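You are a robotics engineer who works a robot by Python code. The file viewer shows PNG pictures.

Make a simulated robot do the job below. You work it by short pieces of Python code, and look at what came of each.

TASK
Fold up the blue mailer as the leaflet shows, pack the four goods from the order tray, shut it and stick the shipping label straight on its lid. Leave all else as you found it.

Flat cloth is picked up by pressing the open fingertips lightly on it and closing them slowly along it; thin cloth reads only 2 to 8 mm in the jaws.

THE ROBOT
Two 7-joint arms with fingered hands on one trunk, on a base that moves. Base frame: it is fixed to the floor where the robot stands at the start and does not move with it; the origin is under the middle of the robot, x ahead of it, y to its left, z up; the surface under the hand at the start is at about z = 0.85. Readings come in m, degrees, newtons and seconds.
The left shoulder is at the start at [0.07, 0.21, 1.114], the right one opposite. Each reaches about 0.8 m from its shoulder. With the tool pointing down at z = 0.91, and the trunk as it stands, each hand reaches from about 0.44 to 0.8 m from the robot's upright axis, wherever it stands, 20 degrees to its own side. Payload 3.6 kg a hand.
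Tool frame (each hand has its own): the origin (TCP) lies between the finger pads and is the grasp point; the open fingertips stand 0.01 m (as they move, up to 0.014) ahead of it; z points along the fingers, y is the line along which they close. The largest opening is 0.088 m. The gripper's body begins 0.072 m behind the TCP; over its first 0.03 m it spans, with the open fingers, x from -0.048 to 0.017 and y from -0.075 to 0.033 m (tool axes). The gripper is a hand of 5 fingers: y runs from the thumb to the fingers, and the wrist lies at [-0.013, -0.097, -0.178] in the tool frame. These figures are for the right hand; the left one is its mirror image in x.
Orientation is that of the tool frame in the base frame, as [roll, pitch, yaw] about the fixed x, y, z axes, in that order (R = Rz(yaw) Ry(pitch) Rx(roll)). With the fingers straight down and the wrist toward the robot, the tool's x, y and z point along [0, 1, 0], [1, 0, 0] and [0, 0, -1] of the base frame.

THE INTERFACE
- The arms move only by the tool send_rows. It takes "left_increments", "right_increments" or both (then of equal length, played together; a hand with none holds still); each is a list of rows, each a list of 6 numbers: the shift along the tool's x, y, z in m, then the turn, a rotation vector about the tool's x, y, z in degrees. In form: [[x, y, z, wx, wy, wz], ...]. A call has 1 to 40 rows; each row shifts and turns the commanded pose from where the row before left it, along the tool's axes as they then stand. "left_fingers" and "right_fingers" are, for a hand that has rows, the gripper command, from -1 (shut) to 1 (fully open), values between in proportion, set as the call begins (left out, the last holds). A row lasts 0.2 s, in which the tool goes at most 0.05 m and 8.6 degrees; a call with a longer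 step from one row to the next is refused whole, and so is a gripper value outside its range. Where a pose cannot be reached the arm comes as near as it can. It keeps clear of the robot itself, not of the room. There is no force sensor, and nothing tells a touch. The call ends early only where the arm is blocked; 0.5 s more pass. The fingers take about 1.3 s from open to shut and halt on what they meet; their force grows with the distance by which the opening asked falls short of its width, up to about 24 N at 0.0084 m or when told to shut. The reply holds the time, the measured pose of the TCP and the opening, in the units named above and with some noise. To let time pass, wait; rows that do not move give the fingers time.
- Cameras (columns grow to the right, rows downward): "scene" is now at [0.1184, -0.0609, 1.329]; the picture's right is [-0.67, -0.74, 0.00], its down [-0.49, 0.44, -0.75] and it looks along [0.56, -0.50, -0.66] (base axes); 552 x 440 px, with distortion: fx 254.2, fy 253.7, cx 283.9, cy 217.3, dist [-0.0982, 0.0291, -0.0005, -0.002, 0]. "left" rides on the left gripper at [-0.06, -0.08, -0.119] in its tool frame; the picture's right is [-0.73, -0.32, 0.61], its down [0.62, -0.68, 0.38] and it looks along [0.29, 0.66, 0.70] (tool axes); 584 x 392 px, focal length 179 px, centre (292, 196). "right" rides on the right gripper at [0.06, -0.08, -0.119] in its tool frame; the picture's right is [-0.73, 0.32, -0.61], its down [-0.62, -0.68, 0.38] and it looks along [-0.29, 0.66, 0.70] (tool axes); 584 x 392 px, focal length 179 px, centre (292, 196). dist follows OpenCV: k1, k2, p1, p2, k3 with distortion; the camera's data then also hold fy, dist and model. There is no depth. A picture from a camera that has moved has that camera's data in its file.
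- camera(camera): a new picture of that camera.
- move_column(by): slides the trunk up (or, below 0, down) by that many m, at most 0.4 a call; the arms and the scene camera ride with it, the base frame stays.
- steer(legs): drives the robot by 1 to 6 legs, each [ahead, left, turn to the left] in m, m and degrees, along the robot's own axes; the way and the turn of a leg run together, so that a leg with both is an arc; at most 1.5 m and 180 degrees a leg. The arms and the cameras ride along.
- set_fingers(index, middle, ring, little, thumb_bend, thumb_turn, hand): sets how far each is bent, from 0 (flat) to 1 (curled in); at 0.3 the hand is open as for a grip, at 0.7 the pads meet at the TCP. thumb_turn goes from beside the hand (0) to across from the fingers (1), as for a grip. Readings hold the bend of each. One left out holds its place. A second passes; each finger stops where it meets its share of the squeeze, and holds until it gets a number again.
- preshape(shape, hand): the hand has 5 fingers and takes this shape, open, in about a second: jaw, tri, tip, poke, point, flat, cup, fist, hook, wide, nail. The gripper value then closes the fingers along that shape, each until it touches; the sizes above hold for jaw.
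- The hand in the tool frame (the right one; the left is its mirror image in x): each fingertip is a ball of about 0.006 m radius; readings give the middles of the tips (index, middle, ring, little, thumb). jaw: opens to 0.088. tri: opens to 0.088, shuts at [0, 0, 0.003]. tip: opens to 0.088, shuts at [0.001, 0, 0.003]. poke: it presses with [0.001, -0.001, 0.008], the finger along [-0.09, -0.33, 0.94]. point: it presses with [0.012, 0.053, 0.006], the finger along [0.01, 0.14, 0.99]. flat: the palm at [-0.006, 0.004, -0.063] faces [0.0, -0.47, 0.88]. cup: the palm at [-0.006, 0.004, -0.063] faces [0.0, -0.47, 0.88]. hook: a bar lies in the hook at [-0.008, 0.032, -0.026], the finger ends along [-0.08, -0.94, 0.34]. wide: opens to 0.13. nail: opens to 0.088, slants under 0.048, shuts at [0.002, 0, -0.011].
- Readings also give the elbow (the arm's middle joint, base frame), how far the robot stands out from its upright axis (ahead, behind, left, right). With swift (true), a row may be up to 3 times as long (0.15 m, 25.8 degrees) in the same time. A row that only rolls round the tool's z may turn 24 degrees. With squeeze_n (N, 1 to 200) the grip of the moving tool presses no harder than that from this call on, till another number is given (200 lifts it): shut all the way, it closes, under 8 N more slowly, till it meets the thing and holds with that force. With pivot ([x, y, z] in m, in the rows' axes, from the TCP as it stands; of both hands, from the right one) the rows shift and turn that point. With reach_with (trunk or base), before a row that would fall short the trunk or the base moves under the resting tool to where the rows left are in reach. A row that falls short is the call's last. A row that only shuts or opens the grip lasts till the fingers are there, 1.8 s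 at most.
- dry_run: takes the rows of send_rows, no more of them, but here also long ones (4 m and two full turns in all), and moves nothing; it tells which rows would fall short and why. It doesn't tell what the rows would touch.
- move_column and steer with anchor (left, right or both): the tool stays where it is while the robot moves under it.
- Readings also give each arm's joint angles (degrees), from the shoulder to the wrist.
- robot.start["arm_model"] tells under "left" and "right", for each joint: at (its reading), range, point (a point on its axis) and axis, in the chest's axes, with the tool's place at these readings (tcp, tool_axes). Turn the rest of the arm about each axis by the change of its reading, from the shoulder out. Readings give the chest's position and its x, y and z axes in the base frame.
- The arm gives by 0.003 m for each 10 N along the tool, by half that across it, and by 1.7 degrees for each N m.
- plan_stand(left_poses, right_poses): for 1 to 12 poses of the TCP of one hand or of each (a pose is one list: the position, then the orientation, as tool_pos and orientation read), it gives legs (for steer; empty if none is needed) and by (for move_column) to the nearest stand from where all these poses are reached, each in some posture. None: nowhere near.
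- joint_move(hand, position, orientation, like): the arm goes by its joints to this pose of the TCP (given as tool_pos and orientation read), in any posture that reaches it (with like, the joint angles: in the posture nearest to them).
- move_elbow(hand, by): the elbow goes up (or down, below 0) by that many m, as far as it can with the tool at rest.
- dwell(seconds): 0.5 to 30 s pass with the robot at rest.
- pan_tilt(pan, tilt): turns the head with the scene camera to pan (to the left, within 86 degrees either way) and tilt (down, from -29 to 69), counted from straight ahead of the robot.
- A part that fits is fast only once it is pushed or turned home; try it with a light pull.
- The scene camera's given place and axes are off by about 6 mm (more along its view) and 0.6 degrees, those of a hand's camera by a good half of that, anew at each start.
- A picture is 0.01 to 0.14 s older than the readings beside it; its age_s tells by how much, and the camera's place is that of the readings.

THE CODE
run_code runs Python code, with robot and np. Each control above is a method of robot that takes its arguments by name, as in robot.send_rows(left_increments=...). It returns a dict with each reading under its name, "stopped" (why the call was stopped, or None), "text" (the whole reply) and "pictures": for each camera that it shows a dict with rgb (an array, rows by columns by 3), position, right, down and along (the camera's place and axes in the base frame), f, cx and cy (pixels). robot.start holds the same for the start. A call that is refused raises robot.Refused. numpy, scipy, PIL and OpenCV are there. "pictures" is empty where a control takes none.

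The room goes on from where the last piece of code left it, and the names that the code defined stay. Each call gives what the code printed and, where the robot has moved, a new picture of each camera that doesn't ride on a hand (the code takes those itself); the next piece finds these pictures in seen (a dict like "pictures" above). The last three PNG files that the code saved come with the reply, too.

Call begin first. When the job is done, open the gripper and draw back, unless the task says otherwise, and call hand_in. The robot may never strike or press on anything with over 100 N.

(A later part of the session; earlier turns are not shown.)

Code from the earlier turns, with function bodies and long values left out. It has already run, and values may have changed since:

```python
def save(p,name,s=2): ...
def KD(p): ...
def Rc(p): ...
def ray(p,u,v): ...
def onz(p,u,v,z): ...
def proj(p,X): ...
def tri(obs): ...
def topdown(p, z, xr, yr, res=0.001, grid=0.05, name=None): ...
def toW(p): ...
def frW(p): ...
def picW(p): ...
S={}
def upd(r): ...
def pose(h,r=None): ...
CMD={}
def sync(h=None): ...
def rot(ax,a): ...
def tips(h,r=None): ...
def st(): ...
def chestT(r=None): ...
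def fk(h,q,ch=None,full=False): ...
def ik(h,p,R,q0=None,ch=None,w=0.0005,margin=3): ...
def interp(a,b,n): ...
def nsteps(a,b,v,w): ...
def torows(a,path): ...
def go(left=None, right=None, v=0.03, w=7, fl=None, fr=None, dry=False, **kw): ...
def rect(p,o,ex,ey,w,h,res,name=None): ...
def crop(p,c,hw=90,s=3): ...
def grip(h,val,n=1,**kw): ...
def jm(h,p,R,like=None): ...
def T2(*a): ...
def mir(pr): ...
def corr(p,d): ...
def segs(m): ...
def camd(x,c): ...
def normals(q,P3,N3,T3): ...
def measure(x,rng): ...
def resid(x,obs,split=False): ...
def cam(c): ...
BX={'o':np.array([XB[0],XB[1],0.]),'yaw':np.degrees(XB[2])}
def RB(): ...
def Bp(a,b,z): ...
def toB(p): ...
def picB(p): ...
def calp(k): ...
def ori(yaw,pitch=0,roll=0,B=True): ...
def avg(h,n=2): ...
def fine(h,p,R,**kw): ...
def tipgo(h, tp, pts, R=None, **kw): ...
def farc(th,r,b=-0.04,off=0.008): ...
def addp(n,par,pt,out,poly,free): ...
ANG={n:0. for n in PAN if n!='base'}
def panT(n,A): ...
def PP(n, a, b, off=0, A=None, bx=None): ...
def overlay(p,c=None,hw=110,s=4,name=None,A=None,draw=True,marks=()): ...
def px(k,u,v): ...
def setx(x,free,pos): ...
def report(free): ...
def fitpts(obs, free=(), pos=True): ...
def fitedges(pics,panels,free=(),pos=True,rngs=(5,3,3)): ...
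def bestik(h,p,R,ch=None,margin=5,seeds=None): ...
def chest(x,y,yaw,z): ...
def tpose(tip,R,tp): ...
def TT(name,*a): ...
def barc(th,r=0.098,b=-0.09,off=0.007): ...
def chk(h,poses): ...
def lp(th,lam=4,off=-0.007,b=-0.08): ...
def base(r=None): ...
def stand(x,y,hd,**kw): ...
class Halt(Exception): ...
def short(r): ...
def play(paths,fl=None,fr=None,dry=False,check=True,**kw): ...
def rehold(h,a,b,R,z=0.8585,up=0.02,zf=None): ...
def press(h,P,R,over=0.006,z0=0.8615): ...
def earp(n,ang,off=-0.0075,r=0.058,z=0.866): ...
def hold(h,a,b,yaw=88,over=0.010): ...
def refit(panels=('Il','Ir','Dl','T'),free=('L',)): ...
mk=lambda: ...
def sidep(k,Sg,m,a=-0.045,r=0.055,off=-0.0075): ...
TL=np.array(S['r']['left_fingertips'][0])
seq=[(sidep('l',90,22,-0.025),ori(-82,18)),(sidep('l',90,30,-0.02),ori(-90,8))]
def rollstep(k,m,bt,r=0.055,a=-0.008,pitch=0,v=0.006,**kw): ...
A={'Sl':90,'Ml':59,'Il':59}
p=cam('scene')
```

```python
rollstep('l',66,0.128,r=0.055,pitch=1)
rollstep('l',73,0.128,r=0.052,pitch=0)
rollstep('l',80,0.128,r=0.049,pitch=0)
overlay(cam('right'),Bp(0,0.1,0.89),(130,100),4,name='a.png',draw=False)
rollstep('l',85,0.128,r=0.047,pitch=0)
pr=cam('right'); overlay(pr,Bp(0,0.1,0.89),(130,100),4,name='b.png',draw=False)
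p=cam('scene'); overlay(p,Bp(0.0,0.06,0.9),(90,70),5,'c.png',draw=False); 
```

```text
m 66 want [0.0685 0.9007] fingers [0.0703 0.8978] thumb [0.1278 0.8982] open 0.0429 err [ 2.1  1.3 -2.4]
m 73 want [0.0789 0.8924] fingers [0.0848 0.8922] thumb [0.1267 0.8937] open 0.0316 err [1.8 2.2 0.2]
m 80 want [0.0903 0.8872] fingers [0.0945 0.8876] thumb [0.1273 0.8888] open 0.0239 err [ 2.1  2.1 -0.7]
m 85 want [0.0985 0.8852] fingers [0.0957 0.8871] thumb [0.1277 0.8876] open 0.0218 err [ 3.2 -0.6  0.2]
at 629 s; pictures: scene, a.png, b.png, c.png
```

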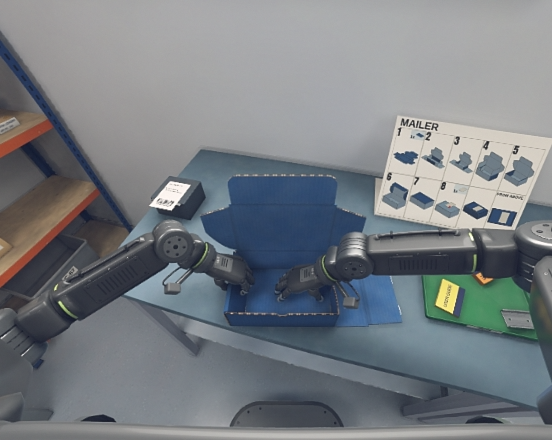

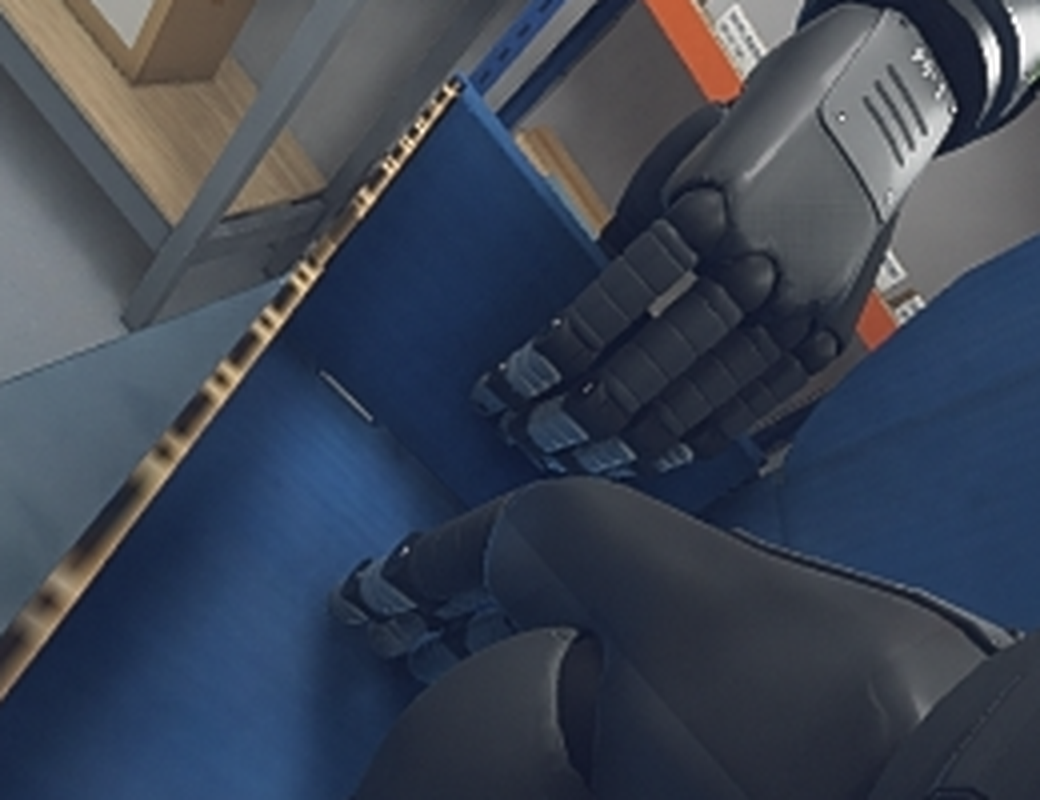

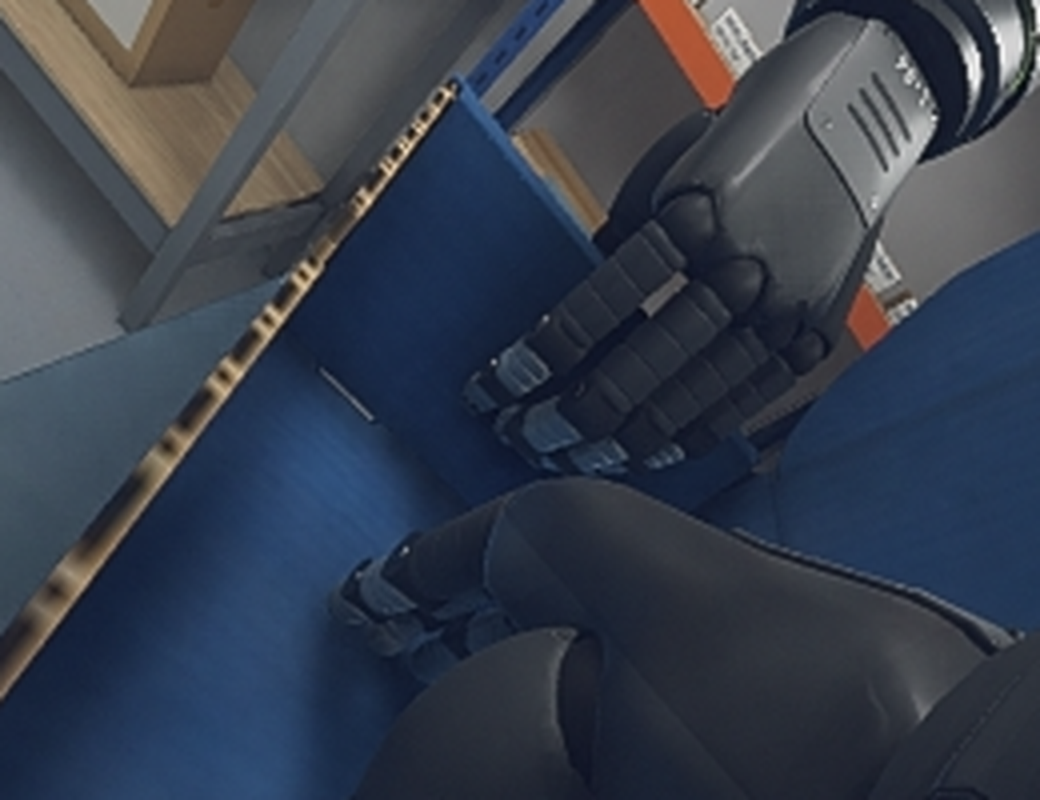

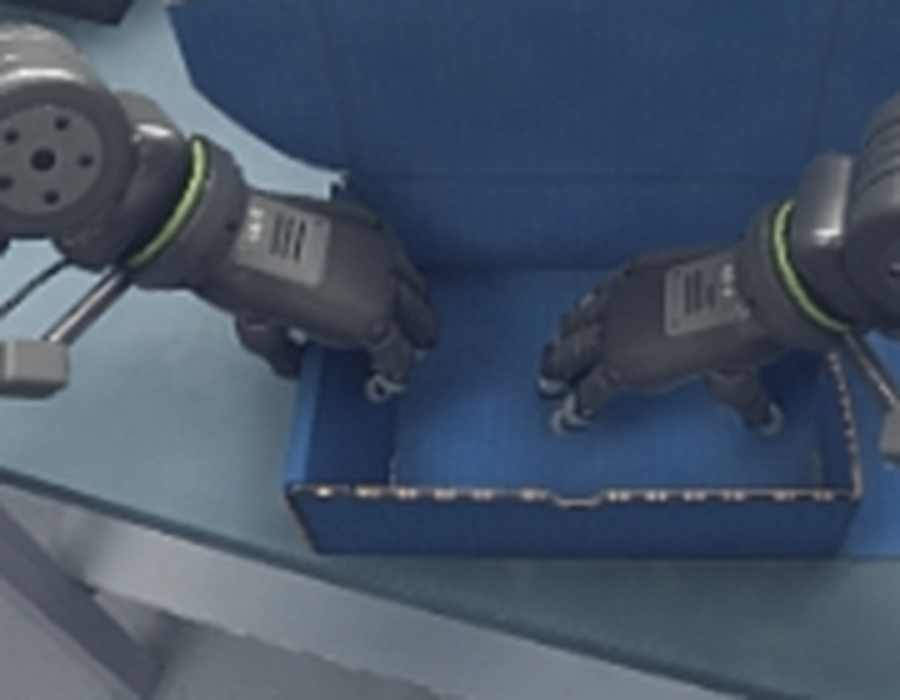

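```python
rollstep('l',88,0.128,r=0.045,pitch=0)
overlay(cam('right'),Bp(0,0.1,0.89),(130,100),4,name='a.png',draw=False)
rollstep('l',92,0.128,r=0.044,pitch=0)
pr=cam('right'); overlay(pr,Bp(0,0.1,0.89),(130,100),4,name='b.png',A={'Sl':90,'Ml':90,'Il':90})
st()
```

```text
m 88 want [0.1034 0.8855] fingers [0.0955 0.8866] thumb [0.1259 0.8873] open 0.0187 err [ 1.9 -3.3  0.2]
m 92 want [0.1096 0.8851] fingers [0.0989 0.8871] thumb [0.1283 0.8868] open 0.0186 err [ 2.8 -2.8  1. ]
left [0.4596 0.1271 0.8891] z [ 0. -0. -1.] y [ 0.24 -0.97  0.  ] open 0.0186 err [ 2.8 -2.8  1. ] 0.3deg q [32.9, 50.6, -51.8, 113.7, 81.4, -65.3, -45.4]
right [ 0.491  -0.0266  0.8612] z [ 0.    0.01 -1.  ] y [-0.21  0.98  0.01] open 0.086 err [-1.8  0.2  9.7] 2.7deg q [72.4, 39.8, -106.8, 111.2, 75.9, -33.2, -16.3]
t 630.8 stopped None chest [ 0.1129 -0.095   1.235 ]
at 631 s; pictures: scene, a.png, b.png
```

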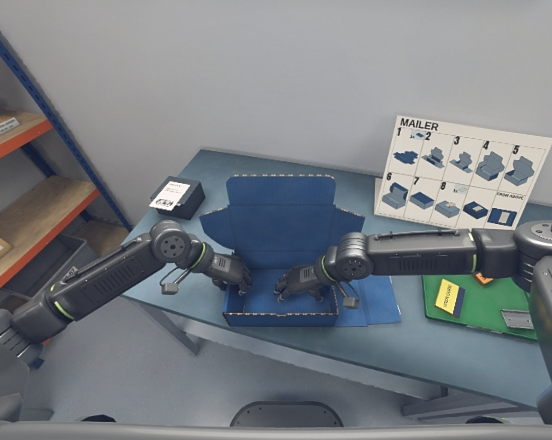

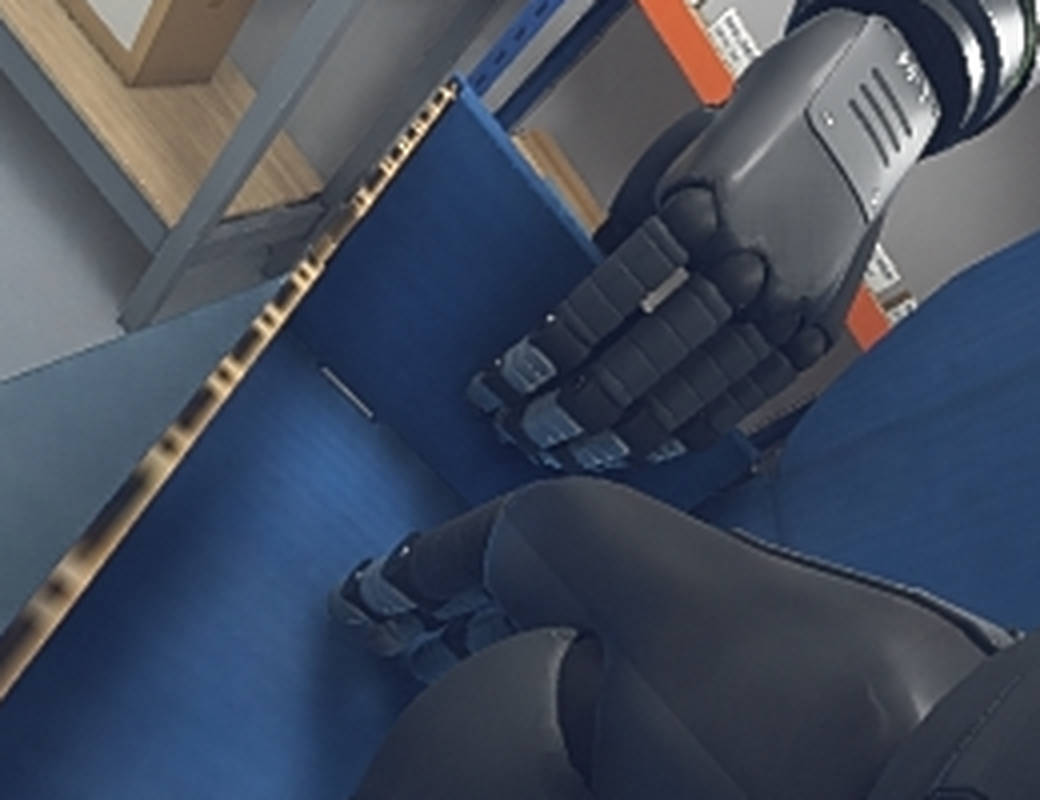

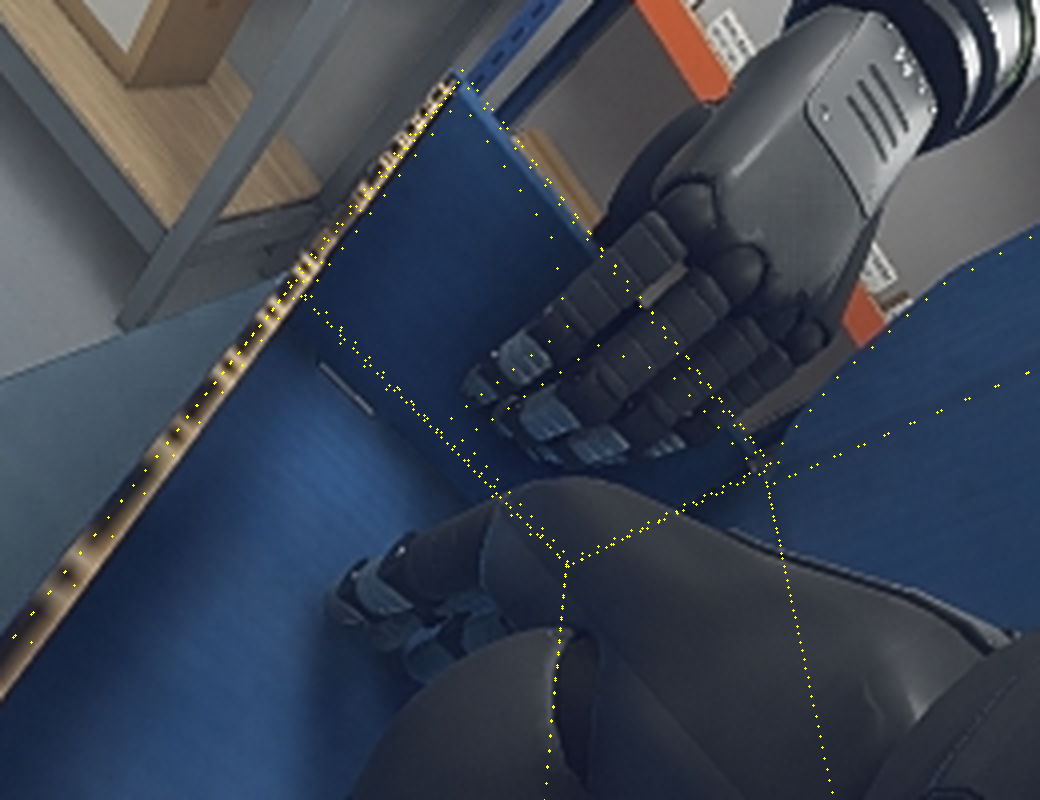

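```python
pl=cam('left'); overlay(pl,None,s=2,name='a.png',A={'Sl':90,'Ml':90,'Il':90}); overlay(pl,Bp(-0.06,0.115,0.925),(70,60),7,name='b.png',draw=False)
print(toB(onz(*px('b',0,0),0.85)), toB(onz(pr,*( (np.array([345,390])+.5)/4-.5+np.round(proj(pr,Bp(0,0.1,0.89)))-[130,100]),0.852)), S['r']['left_bend'],S['r']['left_fingertips'])
```

```text
[-0.0244 -0.2384  0.85  ] [-0.0423  0.0938  0.852 ] [0.61, 0.61, 0.62, 0.65, 0.62, 1.0] [[-0.0052, 0.0152, 0.0032], [0.0086, 0.0164, 0.0021], [0.0226, 0.0161, 0.0], [0.0358, 0.0135, -0.0096], [0.0002, -0.0129, 0.0023]]
at 631 s; pictures: a.png, b.png
```

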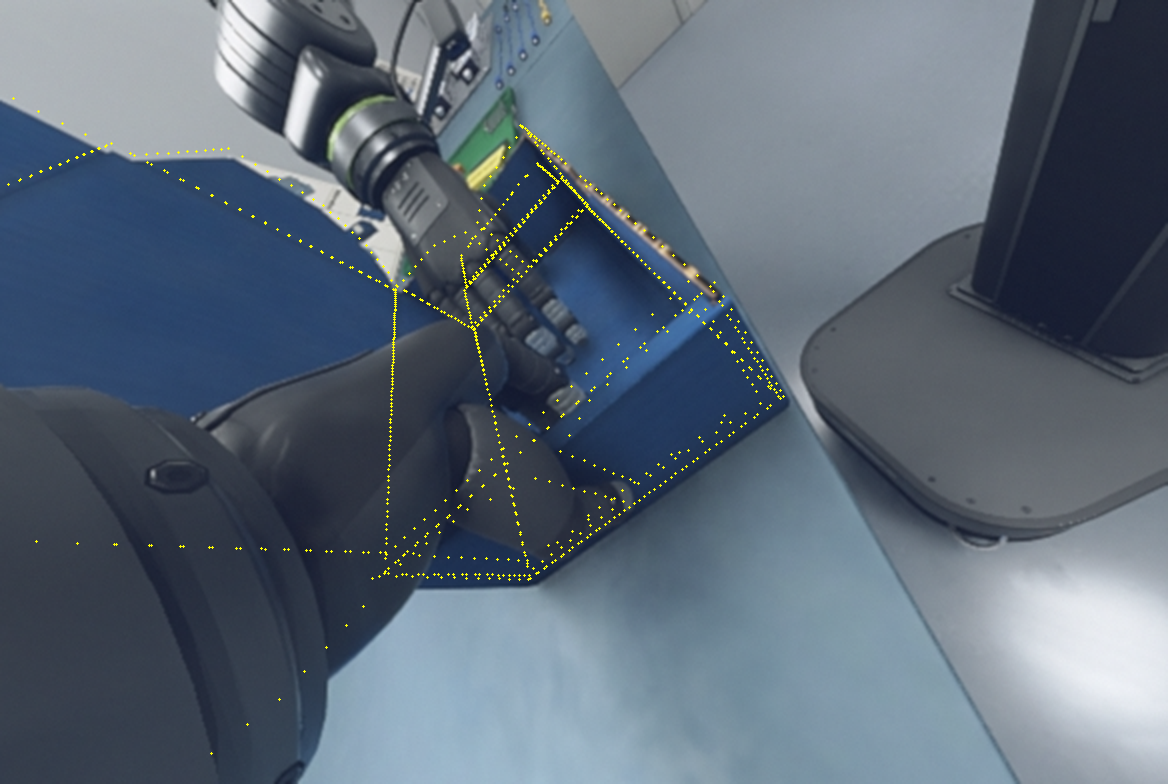

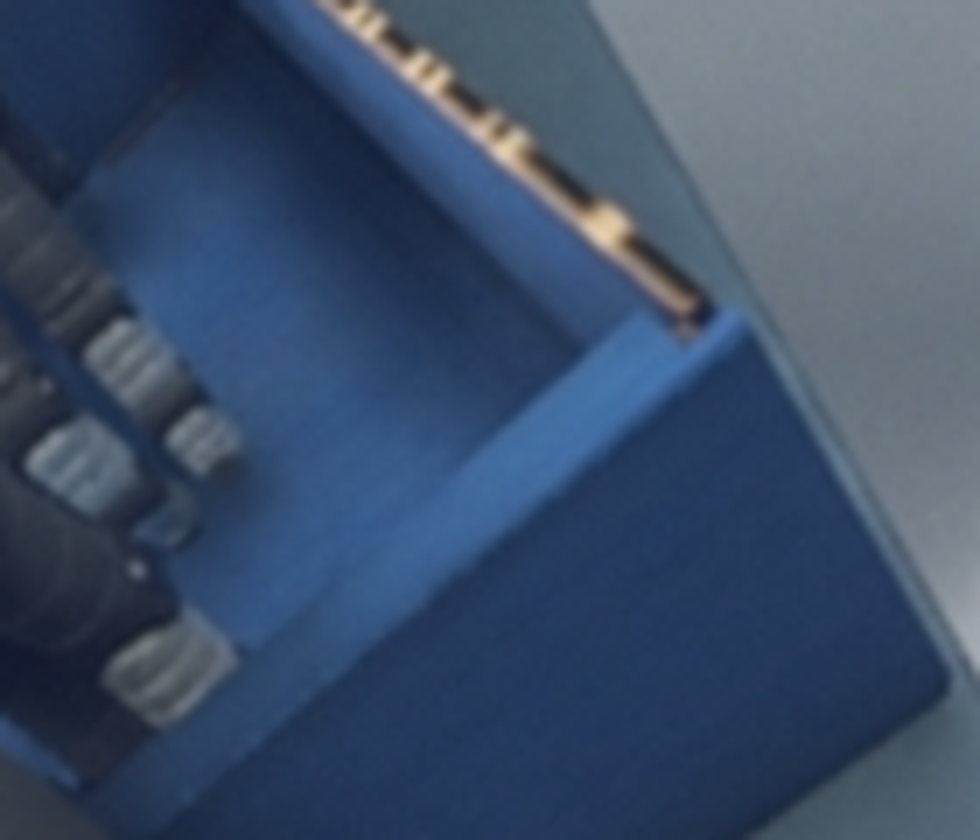

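```python
def tabview(name):
    pr=cam('right'); overlay(pr,Bp(0,0.1,0.89),(130,100),4,name=name,draw=False); return pr
sync('left'); P0=toB(CMD['left'][0]); print(P0)
go(left=(Bp(-0.008,0.1105,0.888),ori(-90)),fl=0.024/0.044-1); print(S['r']['left_opening'],toB(tips('left'))[[1,4]])
go(left=(Bp(-0.008,0.109,0.875),ori(-90)),fl=0.029/0.044-1,v=0.004); print(S['r']['left_opening'],toB(tips('left'))[[1,4]]); tabview('a.png')
go(left=(Bp(-0.008,0.1155,0.875),ori(-90)),fl=-1,v=0.002,squeeze_n=200); print(S['r']['left_opening'],toB(tips('left'))[[1,4]]); tabview('b.png'); st()
```

```text
[-0.006   0.1154  0.8891]
0.0236 [[-0.0004  0.095   0.8825]
 [-0.0099  0.1302  0.8831]]
0.0289 [[-0.001   0.092   0.8719]
 [-0.0097  0.129   0.872 ]]
0.0157 [[ 0.0008  0.1073  0.869 ]
 [-0.0083  0.1281  0.87  ]]
left [0.4563 0.1311 0.871 ] z [-0.  0. -1.] y [ 0.25 -0.97 -0.  ] open 0.0157 err [-1.3  4.4 -4. ] 0.3deg q [31.4, 50.4, -52.5, 112.1, 80.3, -63.9, -46.6]
right [ 0.4907 -0.0239  0.8625] z [ 0.01  0.01 -1.  ] y [-0.21  0.98  0.01] open 0.0858 err [-2.2  2.9 11. ] 2.8deg q [72.4, 39.8, -106.7, 111.3, 75.9, -33.2, -16.3]
t 634.7 stopped None chest [ 0.1111 -0.0932  1.235 ]
at 635 s; pictures: scene, a.png, b.png
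```

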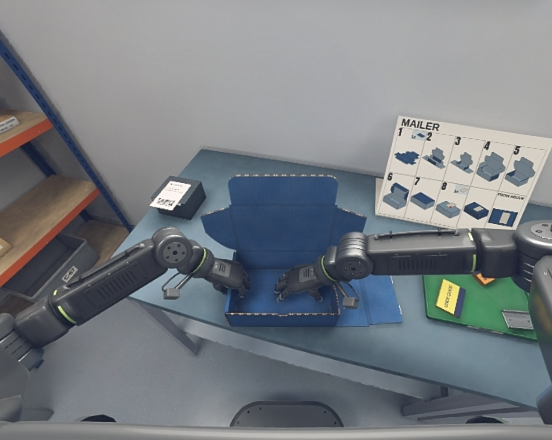

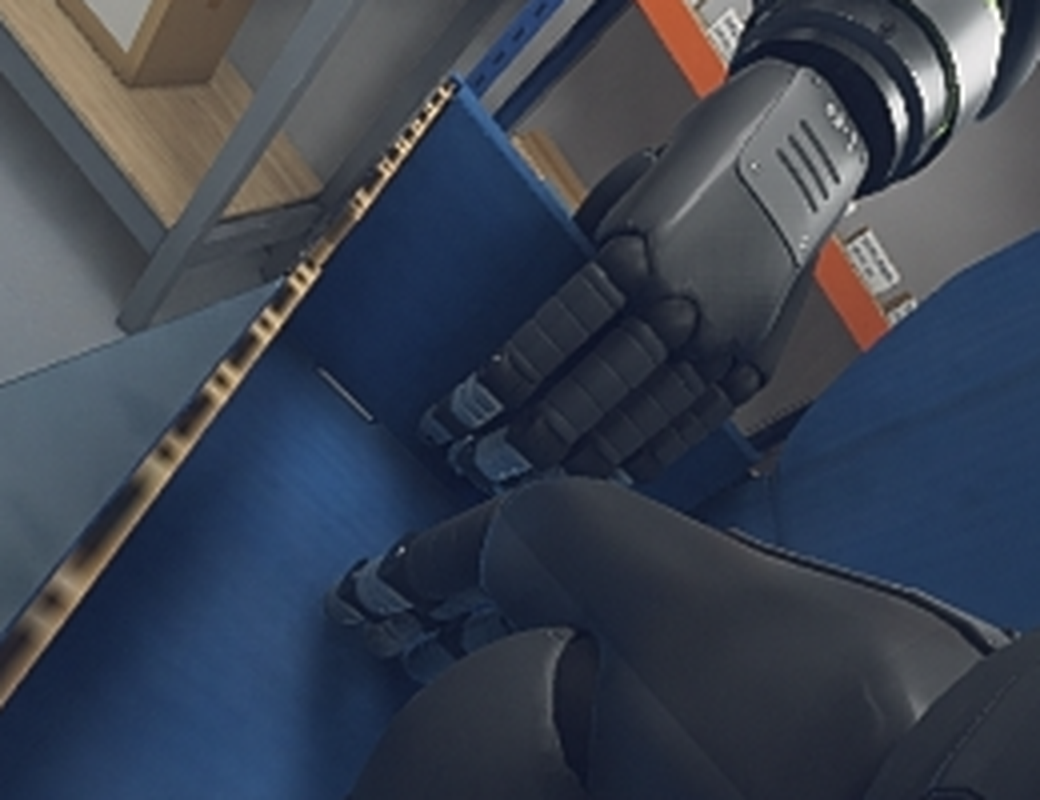

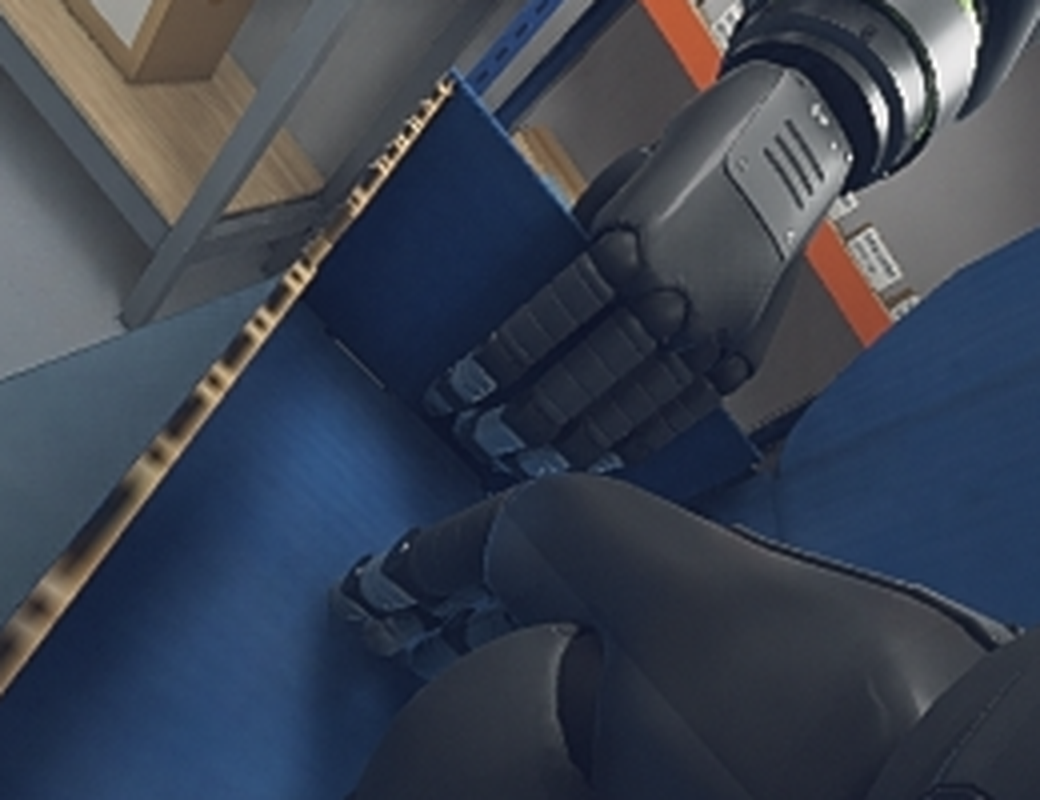

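```python
upd(robot.dwell(seconds=1.0)); print(S['r']['left_opening'],S['r']['left_fingertips'])
ANG.update(Sl=90,Ml=90,Il=90)
p,d=refit(('Ir','Dl','Dr','T'))
pr=cam('right'); overlay(pr,Bp(-0.04,0.11,0.86),(50,40),10,name='a.png',draw=False,marks=[Bp(a,b,0.8515) for a in(-0.056,-0.025) for b in(0.112,0.1165)])
overlay(p,Bp(0.0,0.06,0.9),(90,70),5,'b.png',draw=False); print(toB(tips('left'))[[0,1,2,4]])
```

```text
0.0111 [[-0.0065, 0.0096, 0.0018], [0.0096, 0.0101, 0.0022], [0.0225, 0.011, -0.0005], [0.0361, 0.0103, -0.0099], [0.0001, -0.0056, 0.0009]]
box [0.4928 0.0169] 14.91 {'L': -2.2}
[38] 0.11
[[-0.0127  0.1097  0.8692]
 [ 0.0034  0.1091  0.8687]
 [ 0.0163  0.108   0.8713]
 [-0.0059  0.1249  0.8701]]
at 636 s; pictures: scene, a.png, b.png
```

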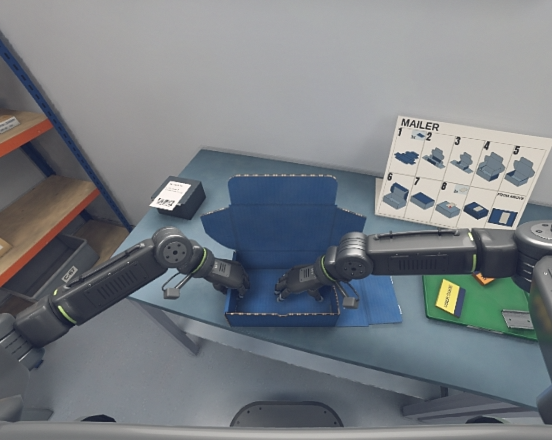

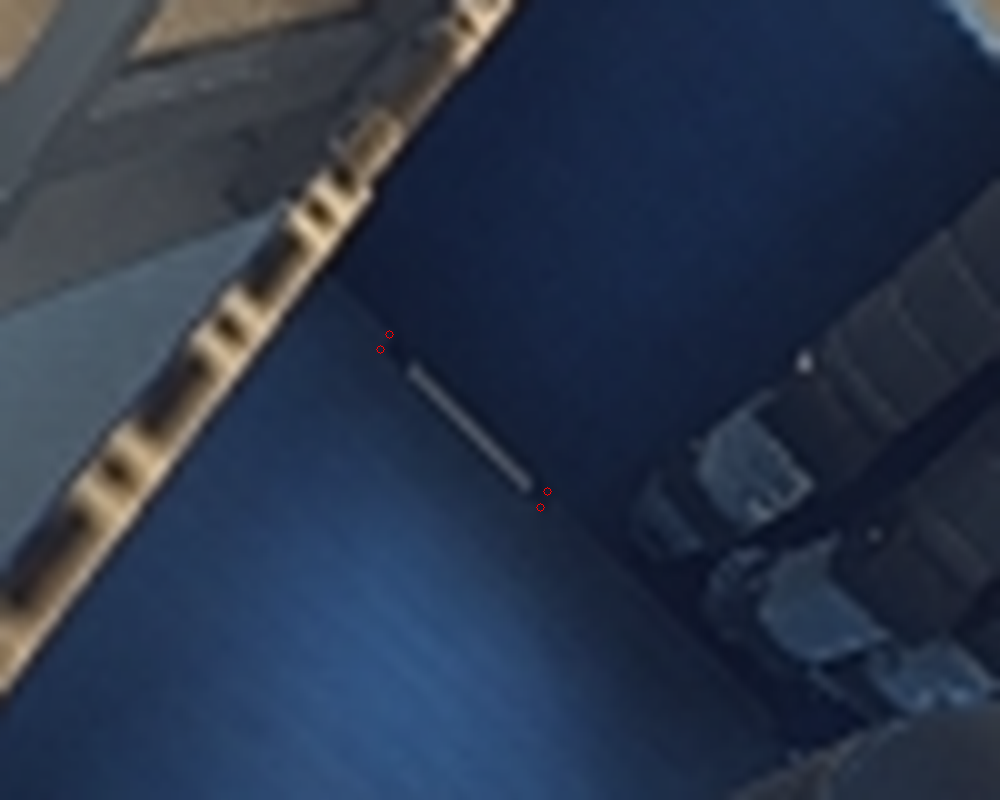

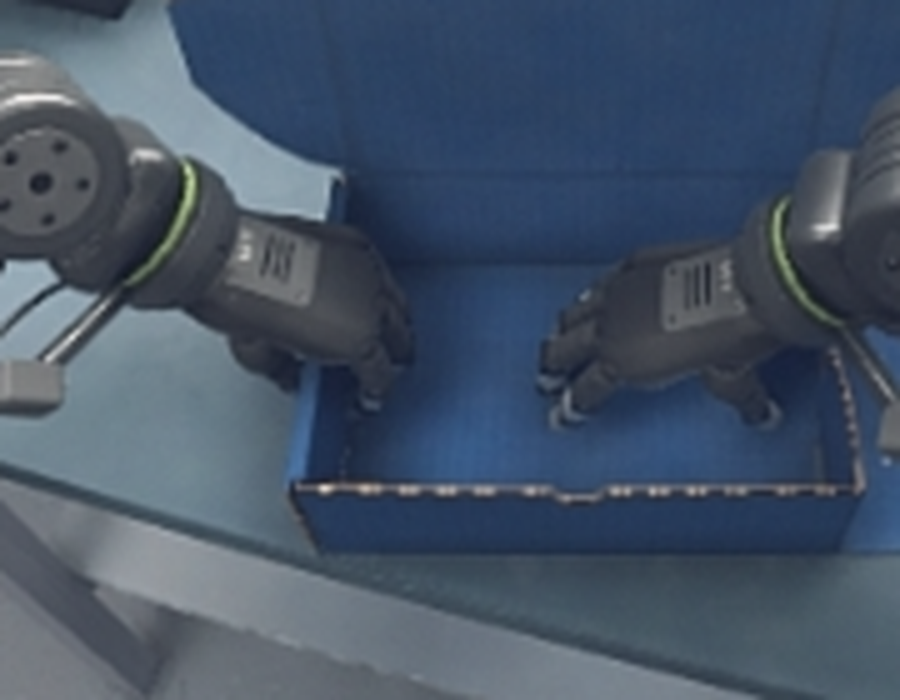

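```python
sync('left'); 
go(left=(Bp(-0.008,0.115,0.874),ori(-90)),fl=0.04/0.044-1); upd(robot.dwell(seconds=1))
pr=cam('right'); overlay(pr,Bp(-0.04,0.11,0.86),(50,40),10,name='a.png',draw=False,marks=[Bp(a,b,0.8515) for a in(-0.056,-0.025) for b in(0.112,0.1165)])
go(left=(Bp(-0.008,0.115,0.97),ori(-90)),v=0.02)
pr=cam('right'); overlay(pr,Bp(0,0.1,0.89),(130,100),4,name='b.png',draw=False)
overlay(cam('left'),Bp(0,0.1,0.89),(130,100),4,name='c.png',draw=False)
```

```text
at 640 s; pictures: scene, a.png, b.png, c.png
```

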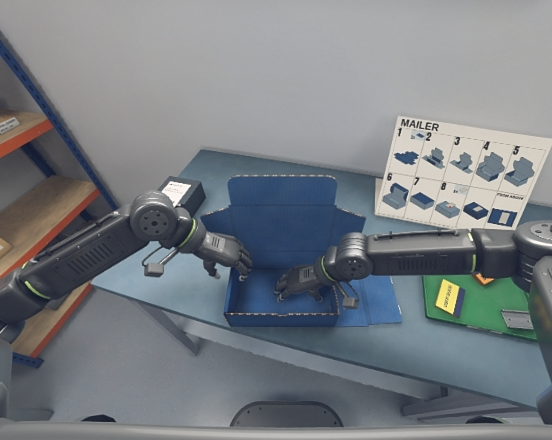

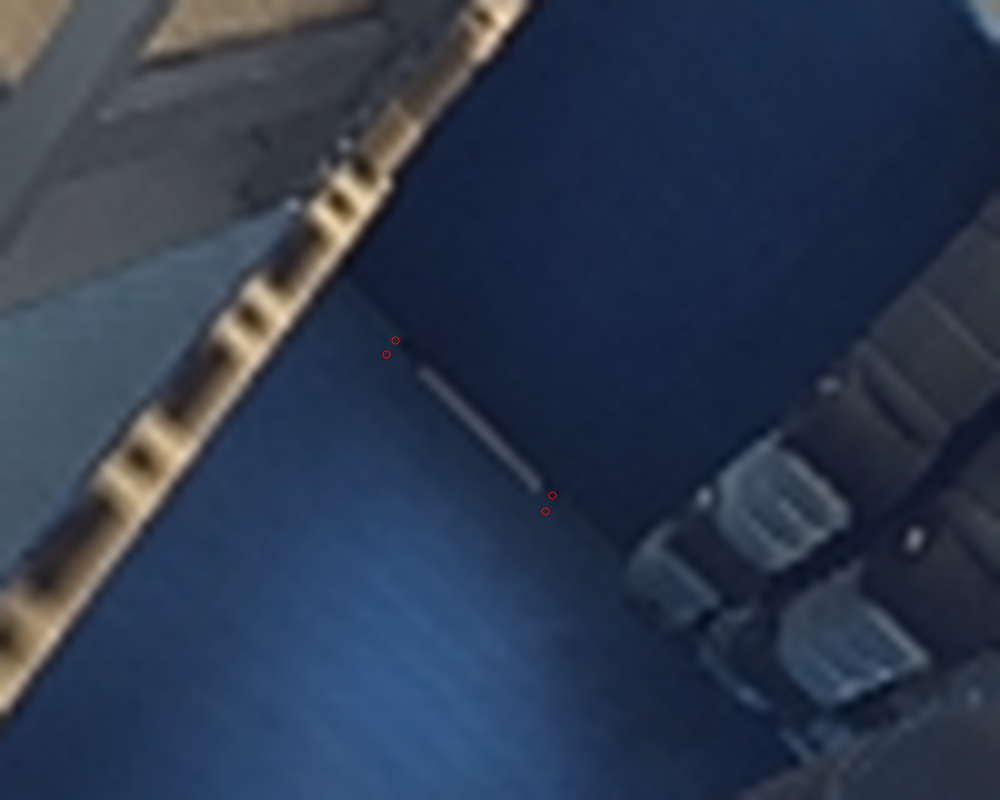

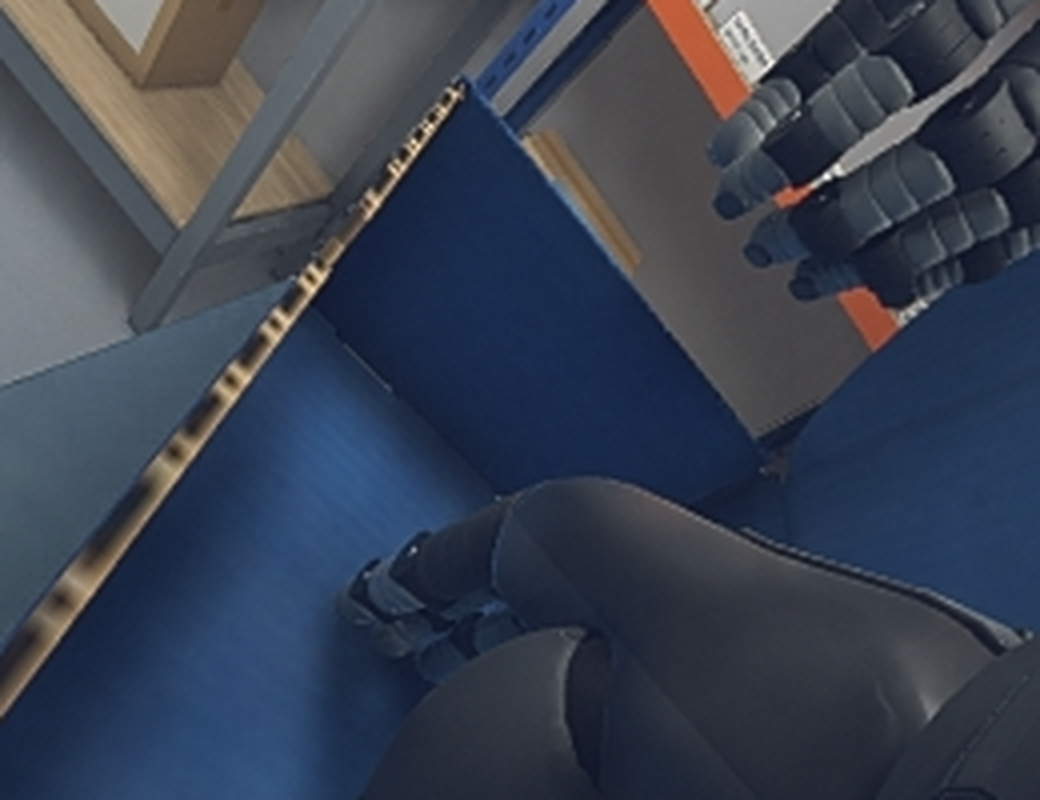

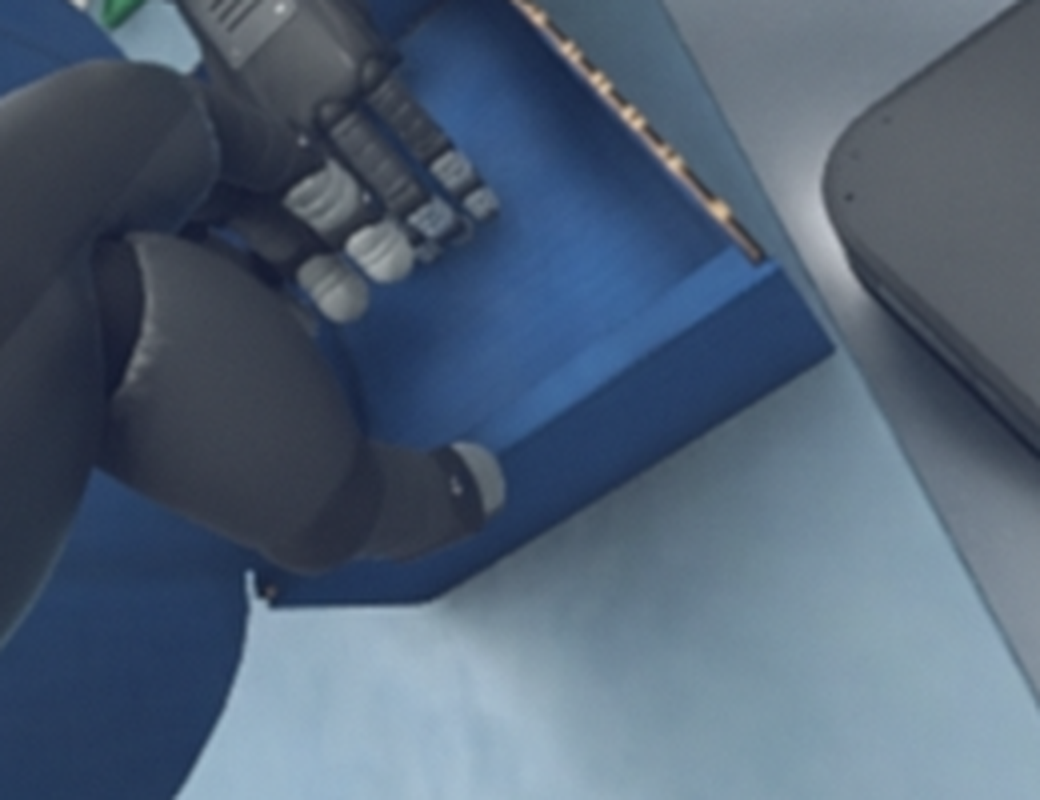

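```python
go(right=(CMD['right'][0]+[0,0,0.025],ori(88)),v=0.008)
fine('right',Bp(-0.045,-0.04,0.885),ori(90))
fine('left',Bp(-0.01,0.117,0.95),ori(-90)); go(left=(Bp(-0.01,0.117,0.90),ori(-90)),v=0.015)
r=grip('left',-1,squeeze_n=8); print(r['left_opening'])
go(right=(Bp(-0.062,-0.04,0.885),ori(90)),v=0.008)
o0,y0=BX['o'].copy(),BX['yaw']; L=[];Rr=[]
for t in np.linspace(0,1,5)[1:]:
    BX['o']=o0+(np.array([0.489,0.03,0])-o0)*t; BX['yaw']=y0+(-13-y0)*t
    L.append((Bp(-0.01,0.117,0.90),ori(-90))); Rr.append((Bp(-0.065,-0.04,0.885),ori(90)))
go(left=L,right=Rr,v=0.008,w=2.5); st()
p=cam('scene'); overlay(p,Bp(0.0,-0.03,0.9),(150,110),3,'a.png');
```

```text
0.0
left [0.5031 0.1456 0.8995] z [-0.  0. -1.] y [-0.23 -0.97 -0.  ] open 0.0 err [-2.5 -0.7 -0.5] 0.3deg q [57.1, 43.8, -72.4, 93.2, 102.5, -75.1, -77.4]
right [0.4153 0.0058 0.8864] z [-0.  0. -1.] y [0.22 0.97 0.  ] open 0.0801 err [-1.4  0.2  1.4] 0.1deg q [56.7, 35.4, -95.5, 129.3, 30.7, -58.5, 40.1]
t 654.5 stopped None chest [ 0.1125 -0.0923  1.2361]
at 656 s; pictures: scene, a.png
```

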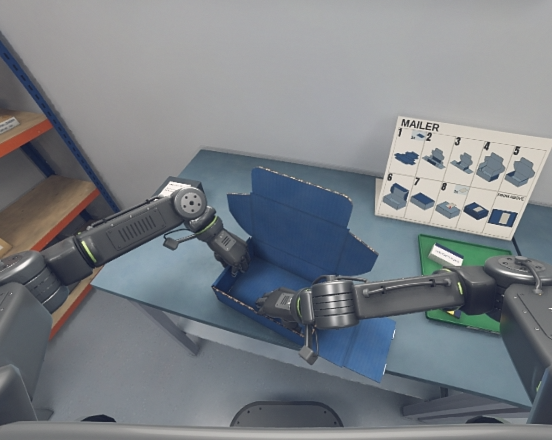

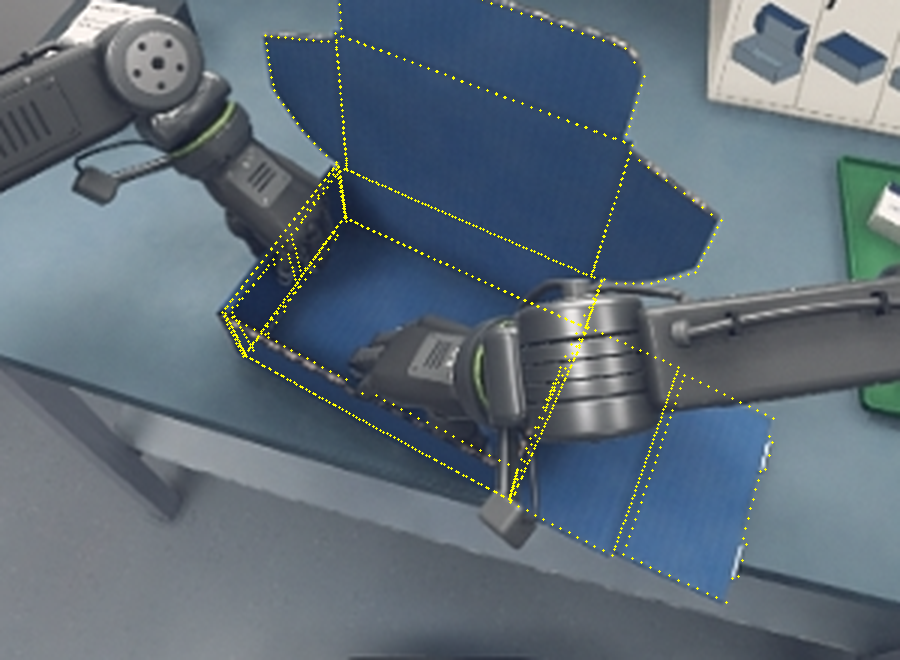

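```python
go(left=(CMD['left'][0],None),right=(Bp(-0.045,-0.04,0.886),None),fl=0,squeeze_n=200,v=0.01)
go(left=(Bp(-0.01,0.12,0.99),None),right=(Bp(-0.035,-0.04,0.99),None),v=0.02)
go(left=(Bp(-0.04,0.16,1.03),ori(-75)),right=(Bp(-0.02,-0.20,1.02),ori(85,5)))
def standB(d,b=0,**kw):
    P=Bp(-d,b,0); stand(P[0],P[1],BX['yaw'],**kw)
standB(0.41,anchor='both')
upd(robot.preshape(shape='point',hand='right'))
p,d=refit(('Ir','Dl','Dr','T')); overlay(p,Bp(0.0,-0.03,0.9),(150,110),3,'a.png'); st()
```

```text
Traceback (most recent call last):
  File "code78", line 4, in <module>
    go(left=(Bp(-0.04,0.16,1.03),ori(-75)),right=(Bp(-0.02,-0.20,1.02),ori(85,5)))
    ~~^^^^^^^^^^^^^^^^^^^^^^^^^^^^^^^^^^^^^^^^^^^^^^^^^^^^^^^^^^^^^^^^^^^^^^^^^^^^
  File "code7", line 63, in go
    return play(paths,fl,fr,dry,**kw)
  File "code51", line 7, in play
    if 'every row is in reach' not in r or any(('would' in k) for k in r): raise Halt('DRY: '+r['text'].split('fingertips')[0])
                                                                           ^^^^^^^^^^^^^^^^^^^^^^^^^^^^^^^^^^^^^^^^^^^^^^^^^^^^
Halt: DRY: right hand would fall short: row 2, 3, 4, 5, 6 (row 2: joint 4 at its end (1 is at the shoulder); short by 0.005 m and 0.0 degrees; the last pose is in reach with the trunk moved by 0.15 m; with reach_with the robot looks for a place from which the rows are in reach)
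left
at 659 s; pictures: scene
```

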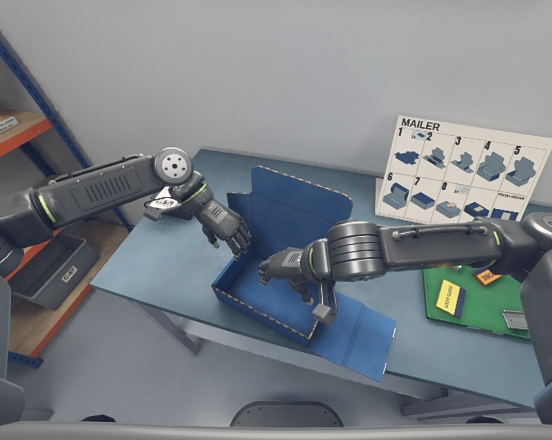

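```python
def standB(d,b=0,**kw):
    P=Bp(-d,b,0); stand(P[0],P[1],BX['yaw'],**kw)
standB(0.42,anchor='both'); st()
go(left=(Bp(-0.02,0.05,0.99),ori(-88)),right=(Bp(-0.02,-0.23,1.0),ori(85,5)),fl=1)
upd(robot.preshape(shape='point',hand='right'))
p,d=refit(('Ir','Dl','Dr','T')); overlay(p,Bp(0.0,-0.03,0.9),(150,110),3,'a.png'); st()
```

```text
base [  0.084   0.123 -14.1  ] None []
left [0.5054 0.1395 0.9888] z [-0.01 -0.   -1.  ] y [-0.23 -0.97  0.  ] open 0.0431 err [0. 0. 0.] 0.0deg q [80.9, 58.3, -92.7, 119.0, 102.2, -51.7, -36.8]
right [ 0.4457 -0.0051  0.9928] z [-0.01 -0.   -1.  ] y [ 0.24  0.97 -0.  ] open 0.0868 err [0. 0. 0.] 0.0deg q [75.7, 45.7, -87.0, 122.2, 88.0, -53.5, -17.2]
t 663.8 stopped None chest [0.0838 0.1227 1.2379]
box [0.4885 0.0324] -12.76 {'L': -2.8}
[45] 0.23
left [0.4798 0.0826 0.9917] z [ 0.01  0.   -1.  ] y [-0.2  -0.98 -0.  ] open 0.0881 err [-1.  -0.6  1.7] 0.5deg q [81.5, 49.1, -93.5, 121.8, 90.7, -48.9, -18.6]
right [ 0.4183 -0.1907  1.0018] z [ 0.03  0.08 -1.  ] y [0.31 0.95 0.09] open 0.0 err [ 0.5 -1.1  1.8] 0.1deg q [67.6, 76.3, -77.5, 117.0, 115.6, -57.0, -57.5]
t 668.0 stopped None chest [0.0831 0.1204 1.2375]
at 668 s; pictures: scene, a.png
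```

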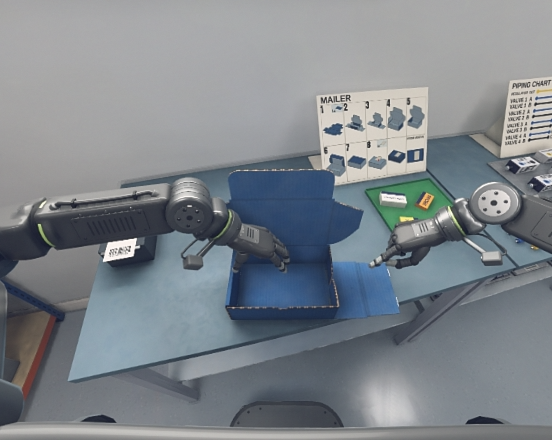

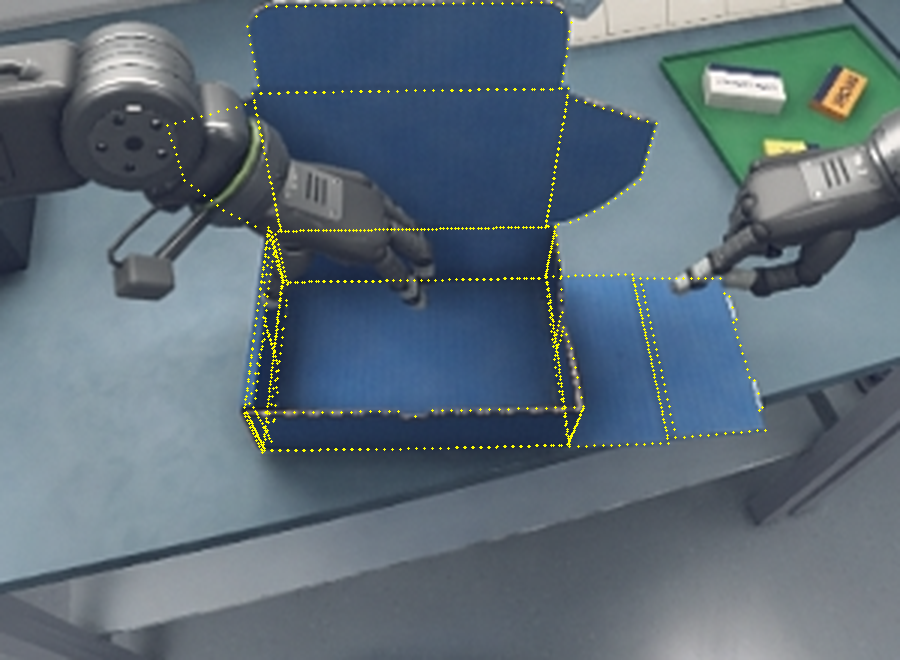

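```python
hold('left',-0.012,0.036)
p,d=refit(('Ir','Dr','T'))
TP=np.array(S['r']['right_fingertips'][0]); Rs=ori(40,42)
print('x under',Bp(-0.062,-0.262,0.835))
tipgo('right',TP,[(Bp(-0.09,-0.27,0.92),ori(65,20)),(Bp(-0.105,-0.265,0.85),Rs),(Bp(-0.095,-0.262,0.835),Rs)],v=0.02); CMD['right']=avg('right')
TP=np.array(S['r']['right_fingertips'][0])
tipgo('right',TP,[Bp(-0.062,-0.262,0.835)],v=0.008); print(toB(tips('right')[0]))
tipgo('right',TP,[sidep('r',5,2,-0.06),sidep('r',12,5,-0.05),sidep('r',22,9),sidep('r',35,13)],v=0.008); st()
p=cam('scene'); overlay(p,Bp(0.0,-0.08,0.9),(130,100),3,'a.png',A={'Sr':35,'Mr':13,'Ir':13});
```

```text
left [0.484  0.0702 0.8585] z [ 0.01 -0.01 -1.  ] y [-0.19 -0.98  0.01] open 0.086 err [-0.7 -0.   7. ] 2.6deg q [67.6, 41.7, -100.6, 107.4, 80.6, -36.2, -25.3]
right [ 0.4167 -0.1889  1.0009] z [ 0.03  0.08 -1.  ] y [0.31 0.95 0.09] open 0.0 err [-1.1  0.7  0.9] 0.1deg q [68.7, 75.9, -79.3, 116.5, 115.8, -56.5, -58.1]
t 673.8 stopped None chest [0.0807 0.1223 1.2401]
[0.8568 0.8572 0.8591 0.8754 0.8567]
box [0.4884 0.0324] -12.74 {'L': -2.8}
[44] 0.16
x under [ 0.3702 -0.2095  0.835 ]
[-0.062  -0.2616  0.8346]
left [0.4841 0.0693 0.8614] z [ 0.01 -0.02 -1.  ] y [-0.19 -0.98  0.01] open 0.0881 err [-0.6 -0.9  9.9] 3.1deg q [68.6, 41.8, -101.5, 107.8, 81.1, -35.4, -25.1]
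right [ 0.3655 -0.2032  0.914 ] z [ 0.6   0.3  -0.74] y [0.66 0.34 0.67] open 0.0 err [-0.7 -1.1  0.4] 0.3deg q [-39.5, 32.1, 18.0, 121.2, 113.7, -38.3, -82.8]
t 685.6 stopped None chest [0.0803 0.1221 1.2378]
at 686 s; pictures: scene, a.png
```

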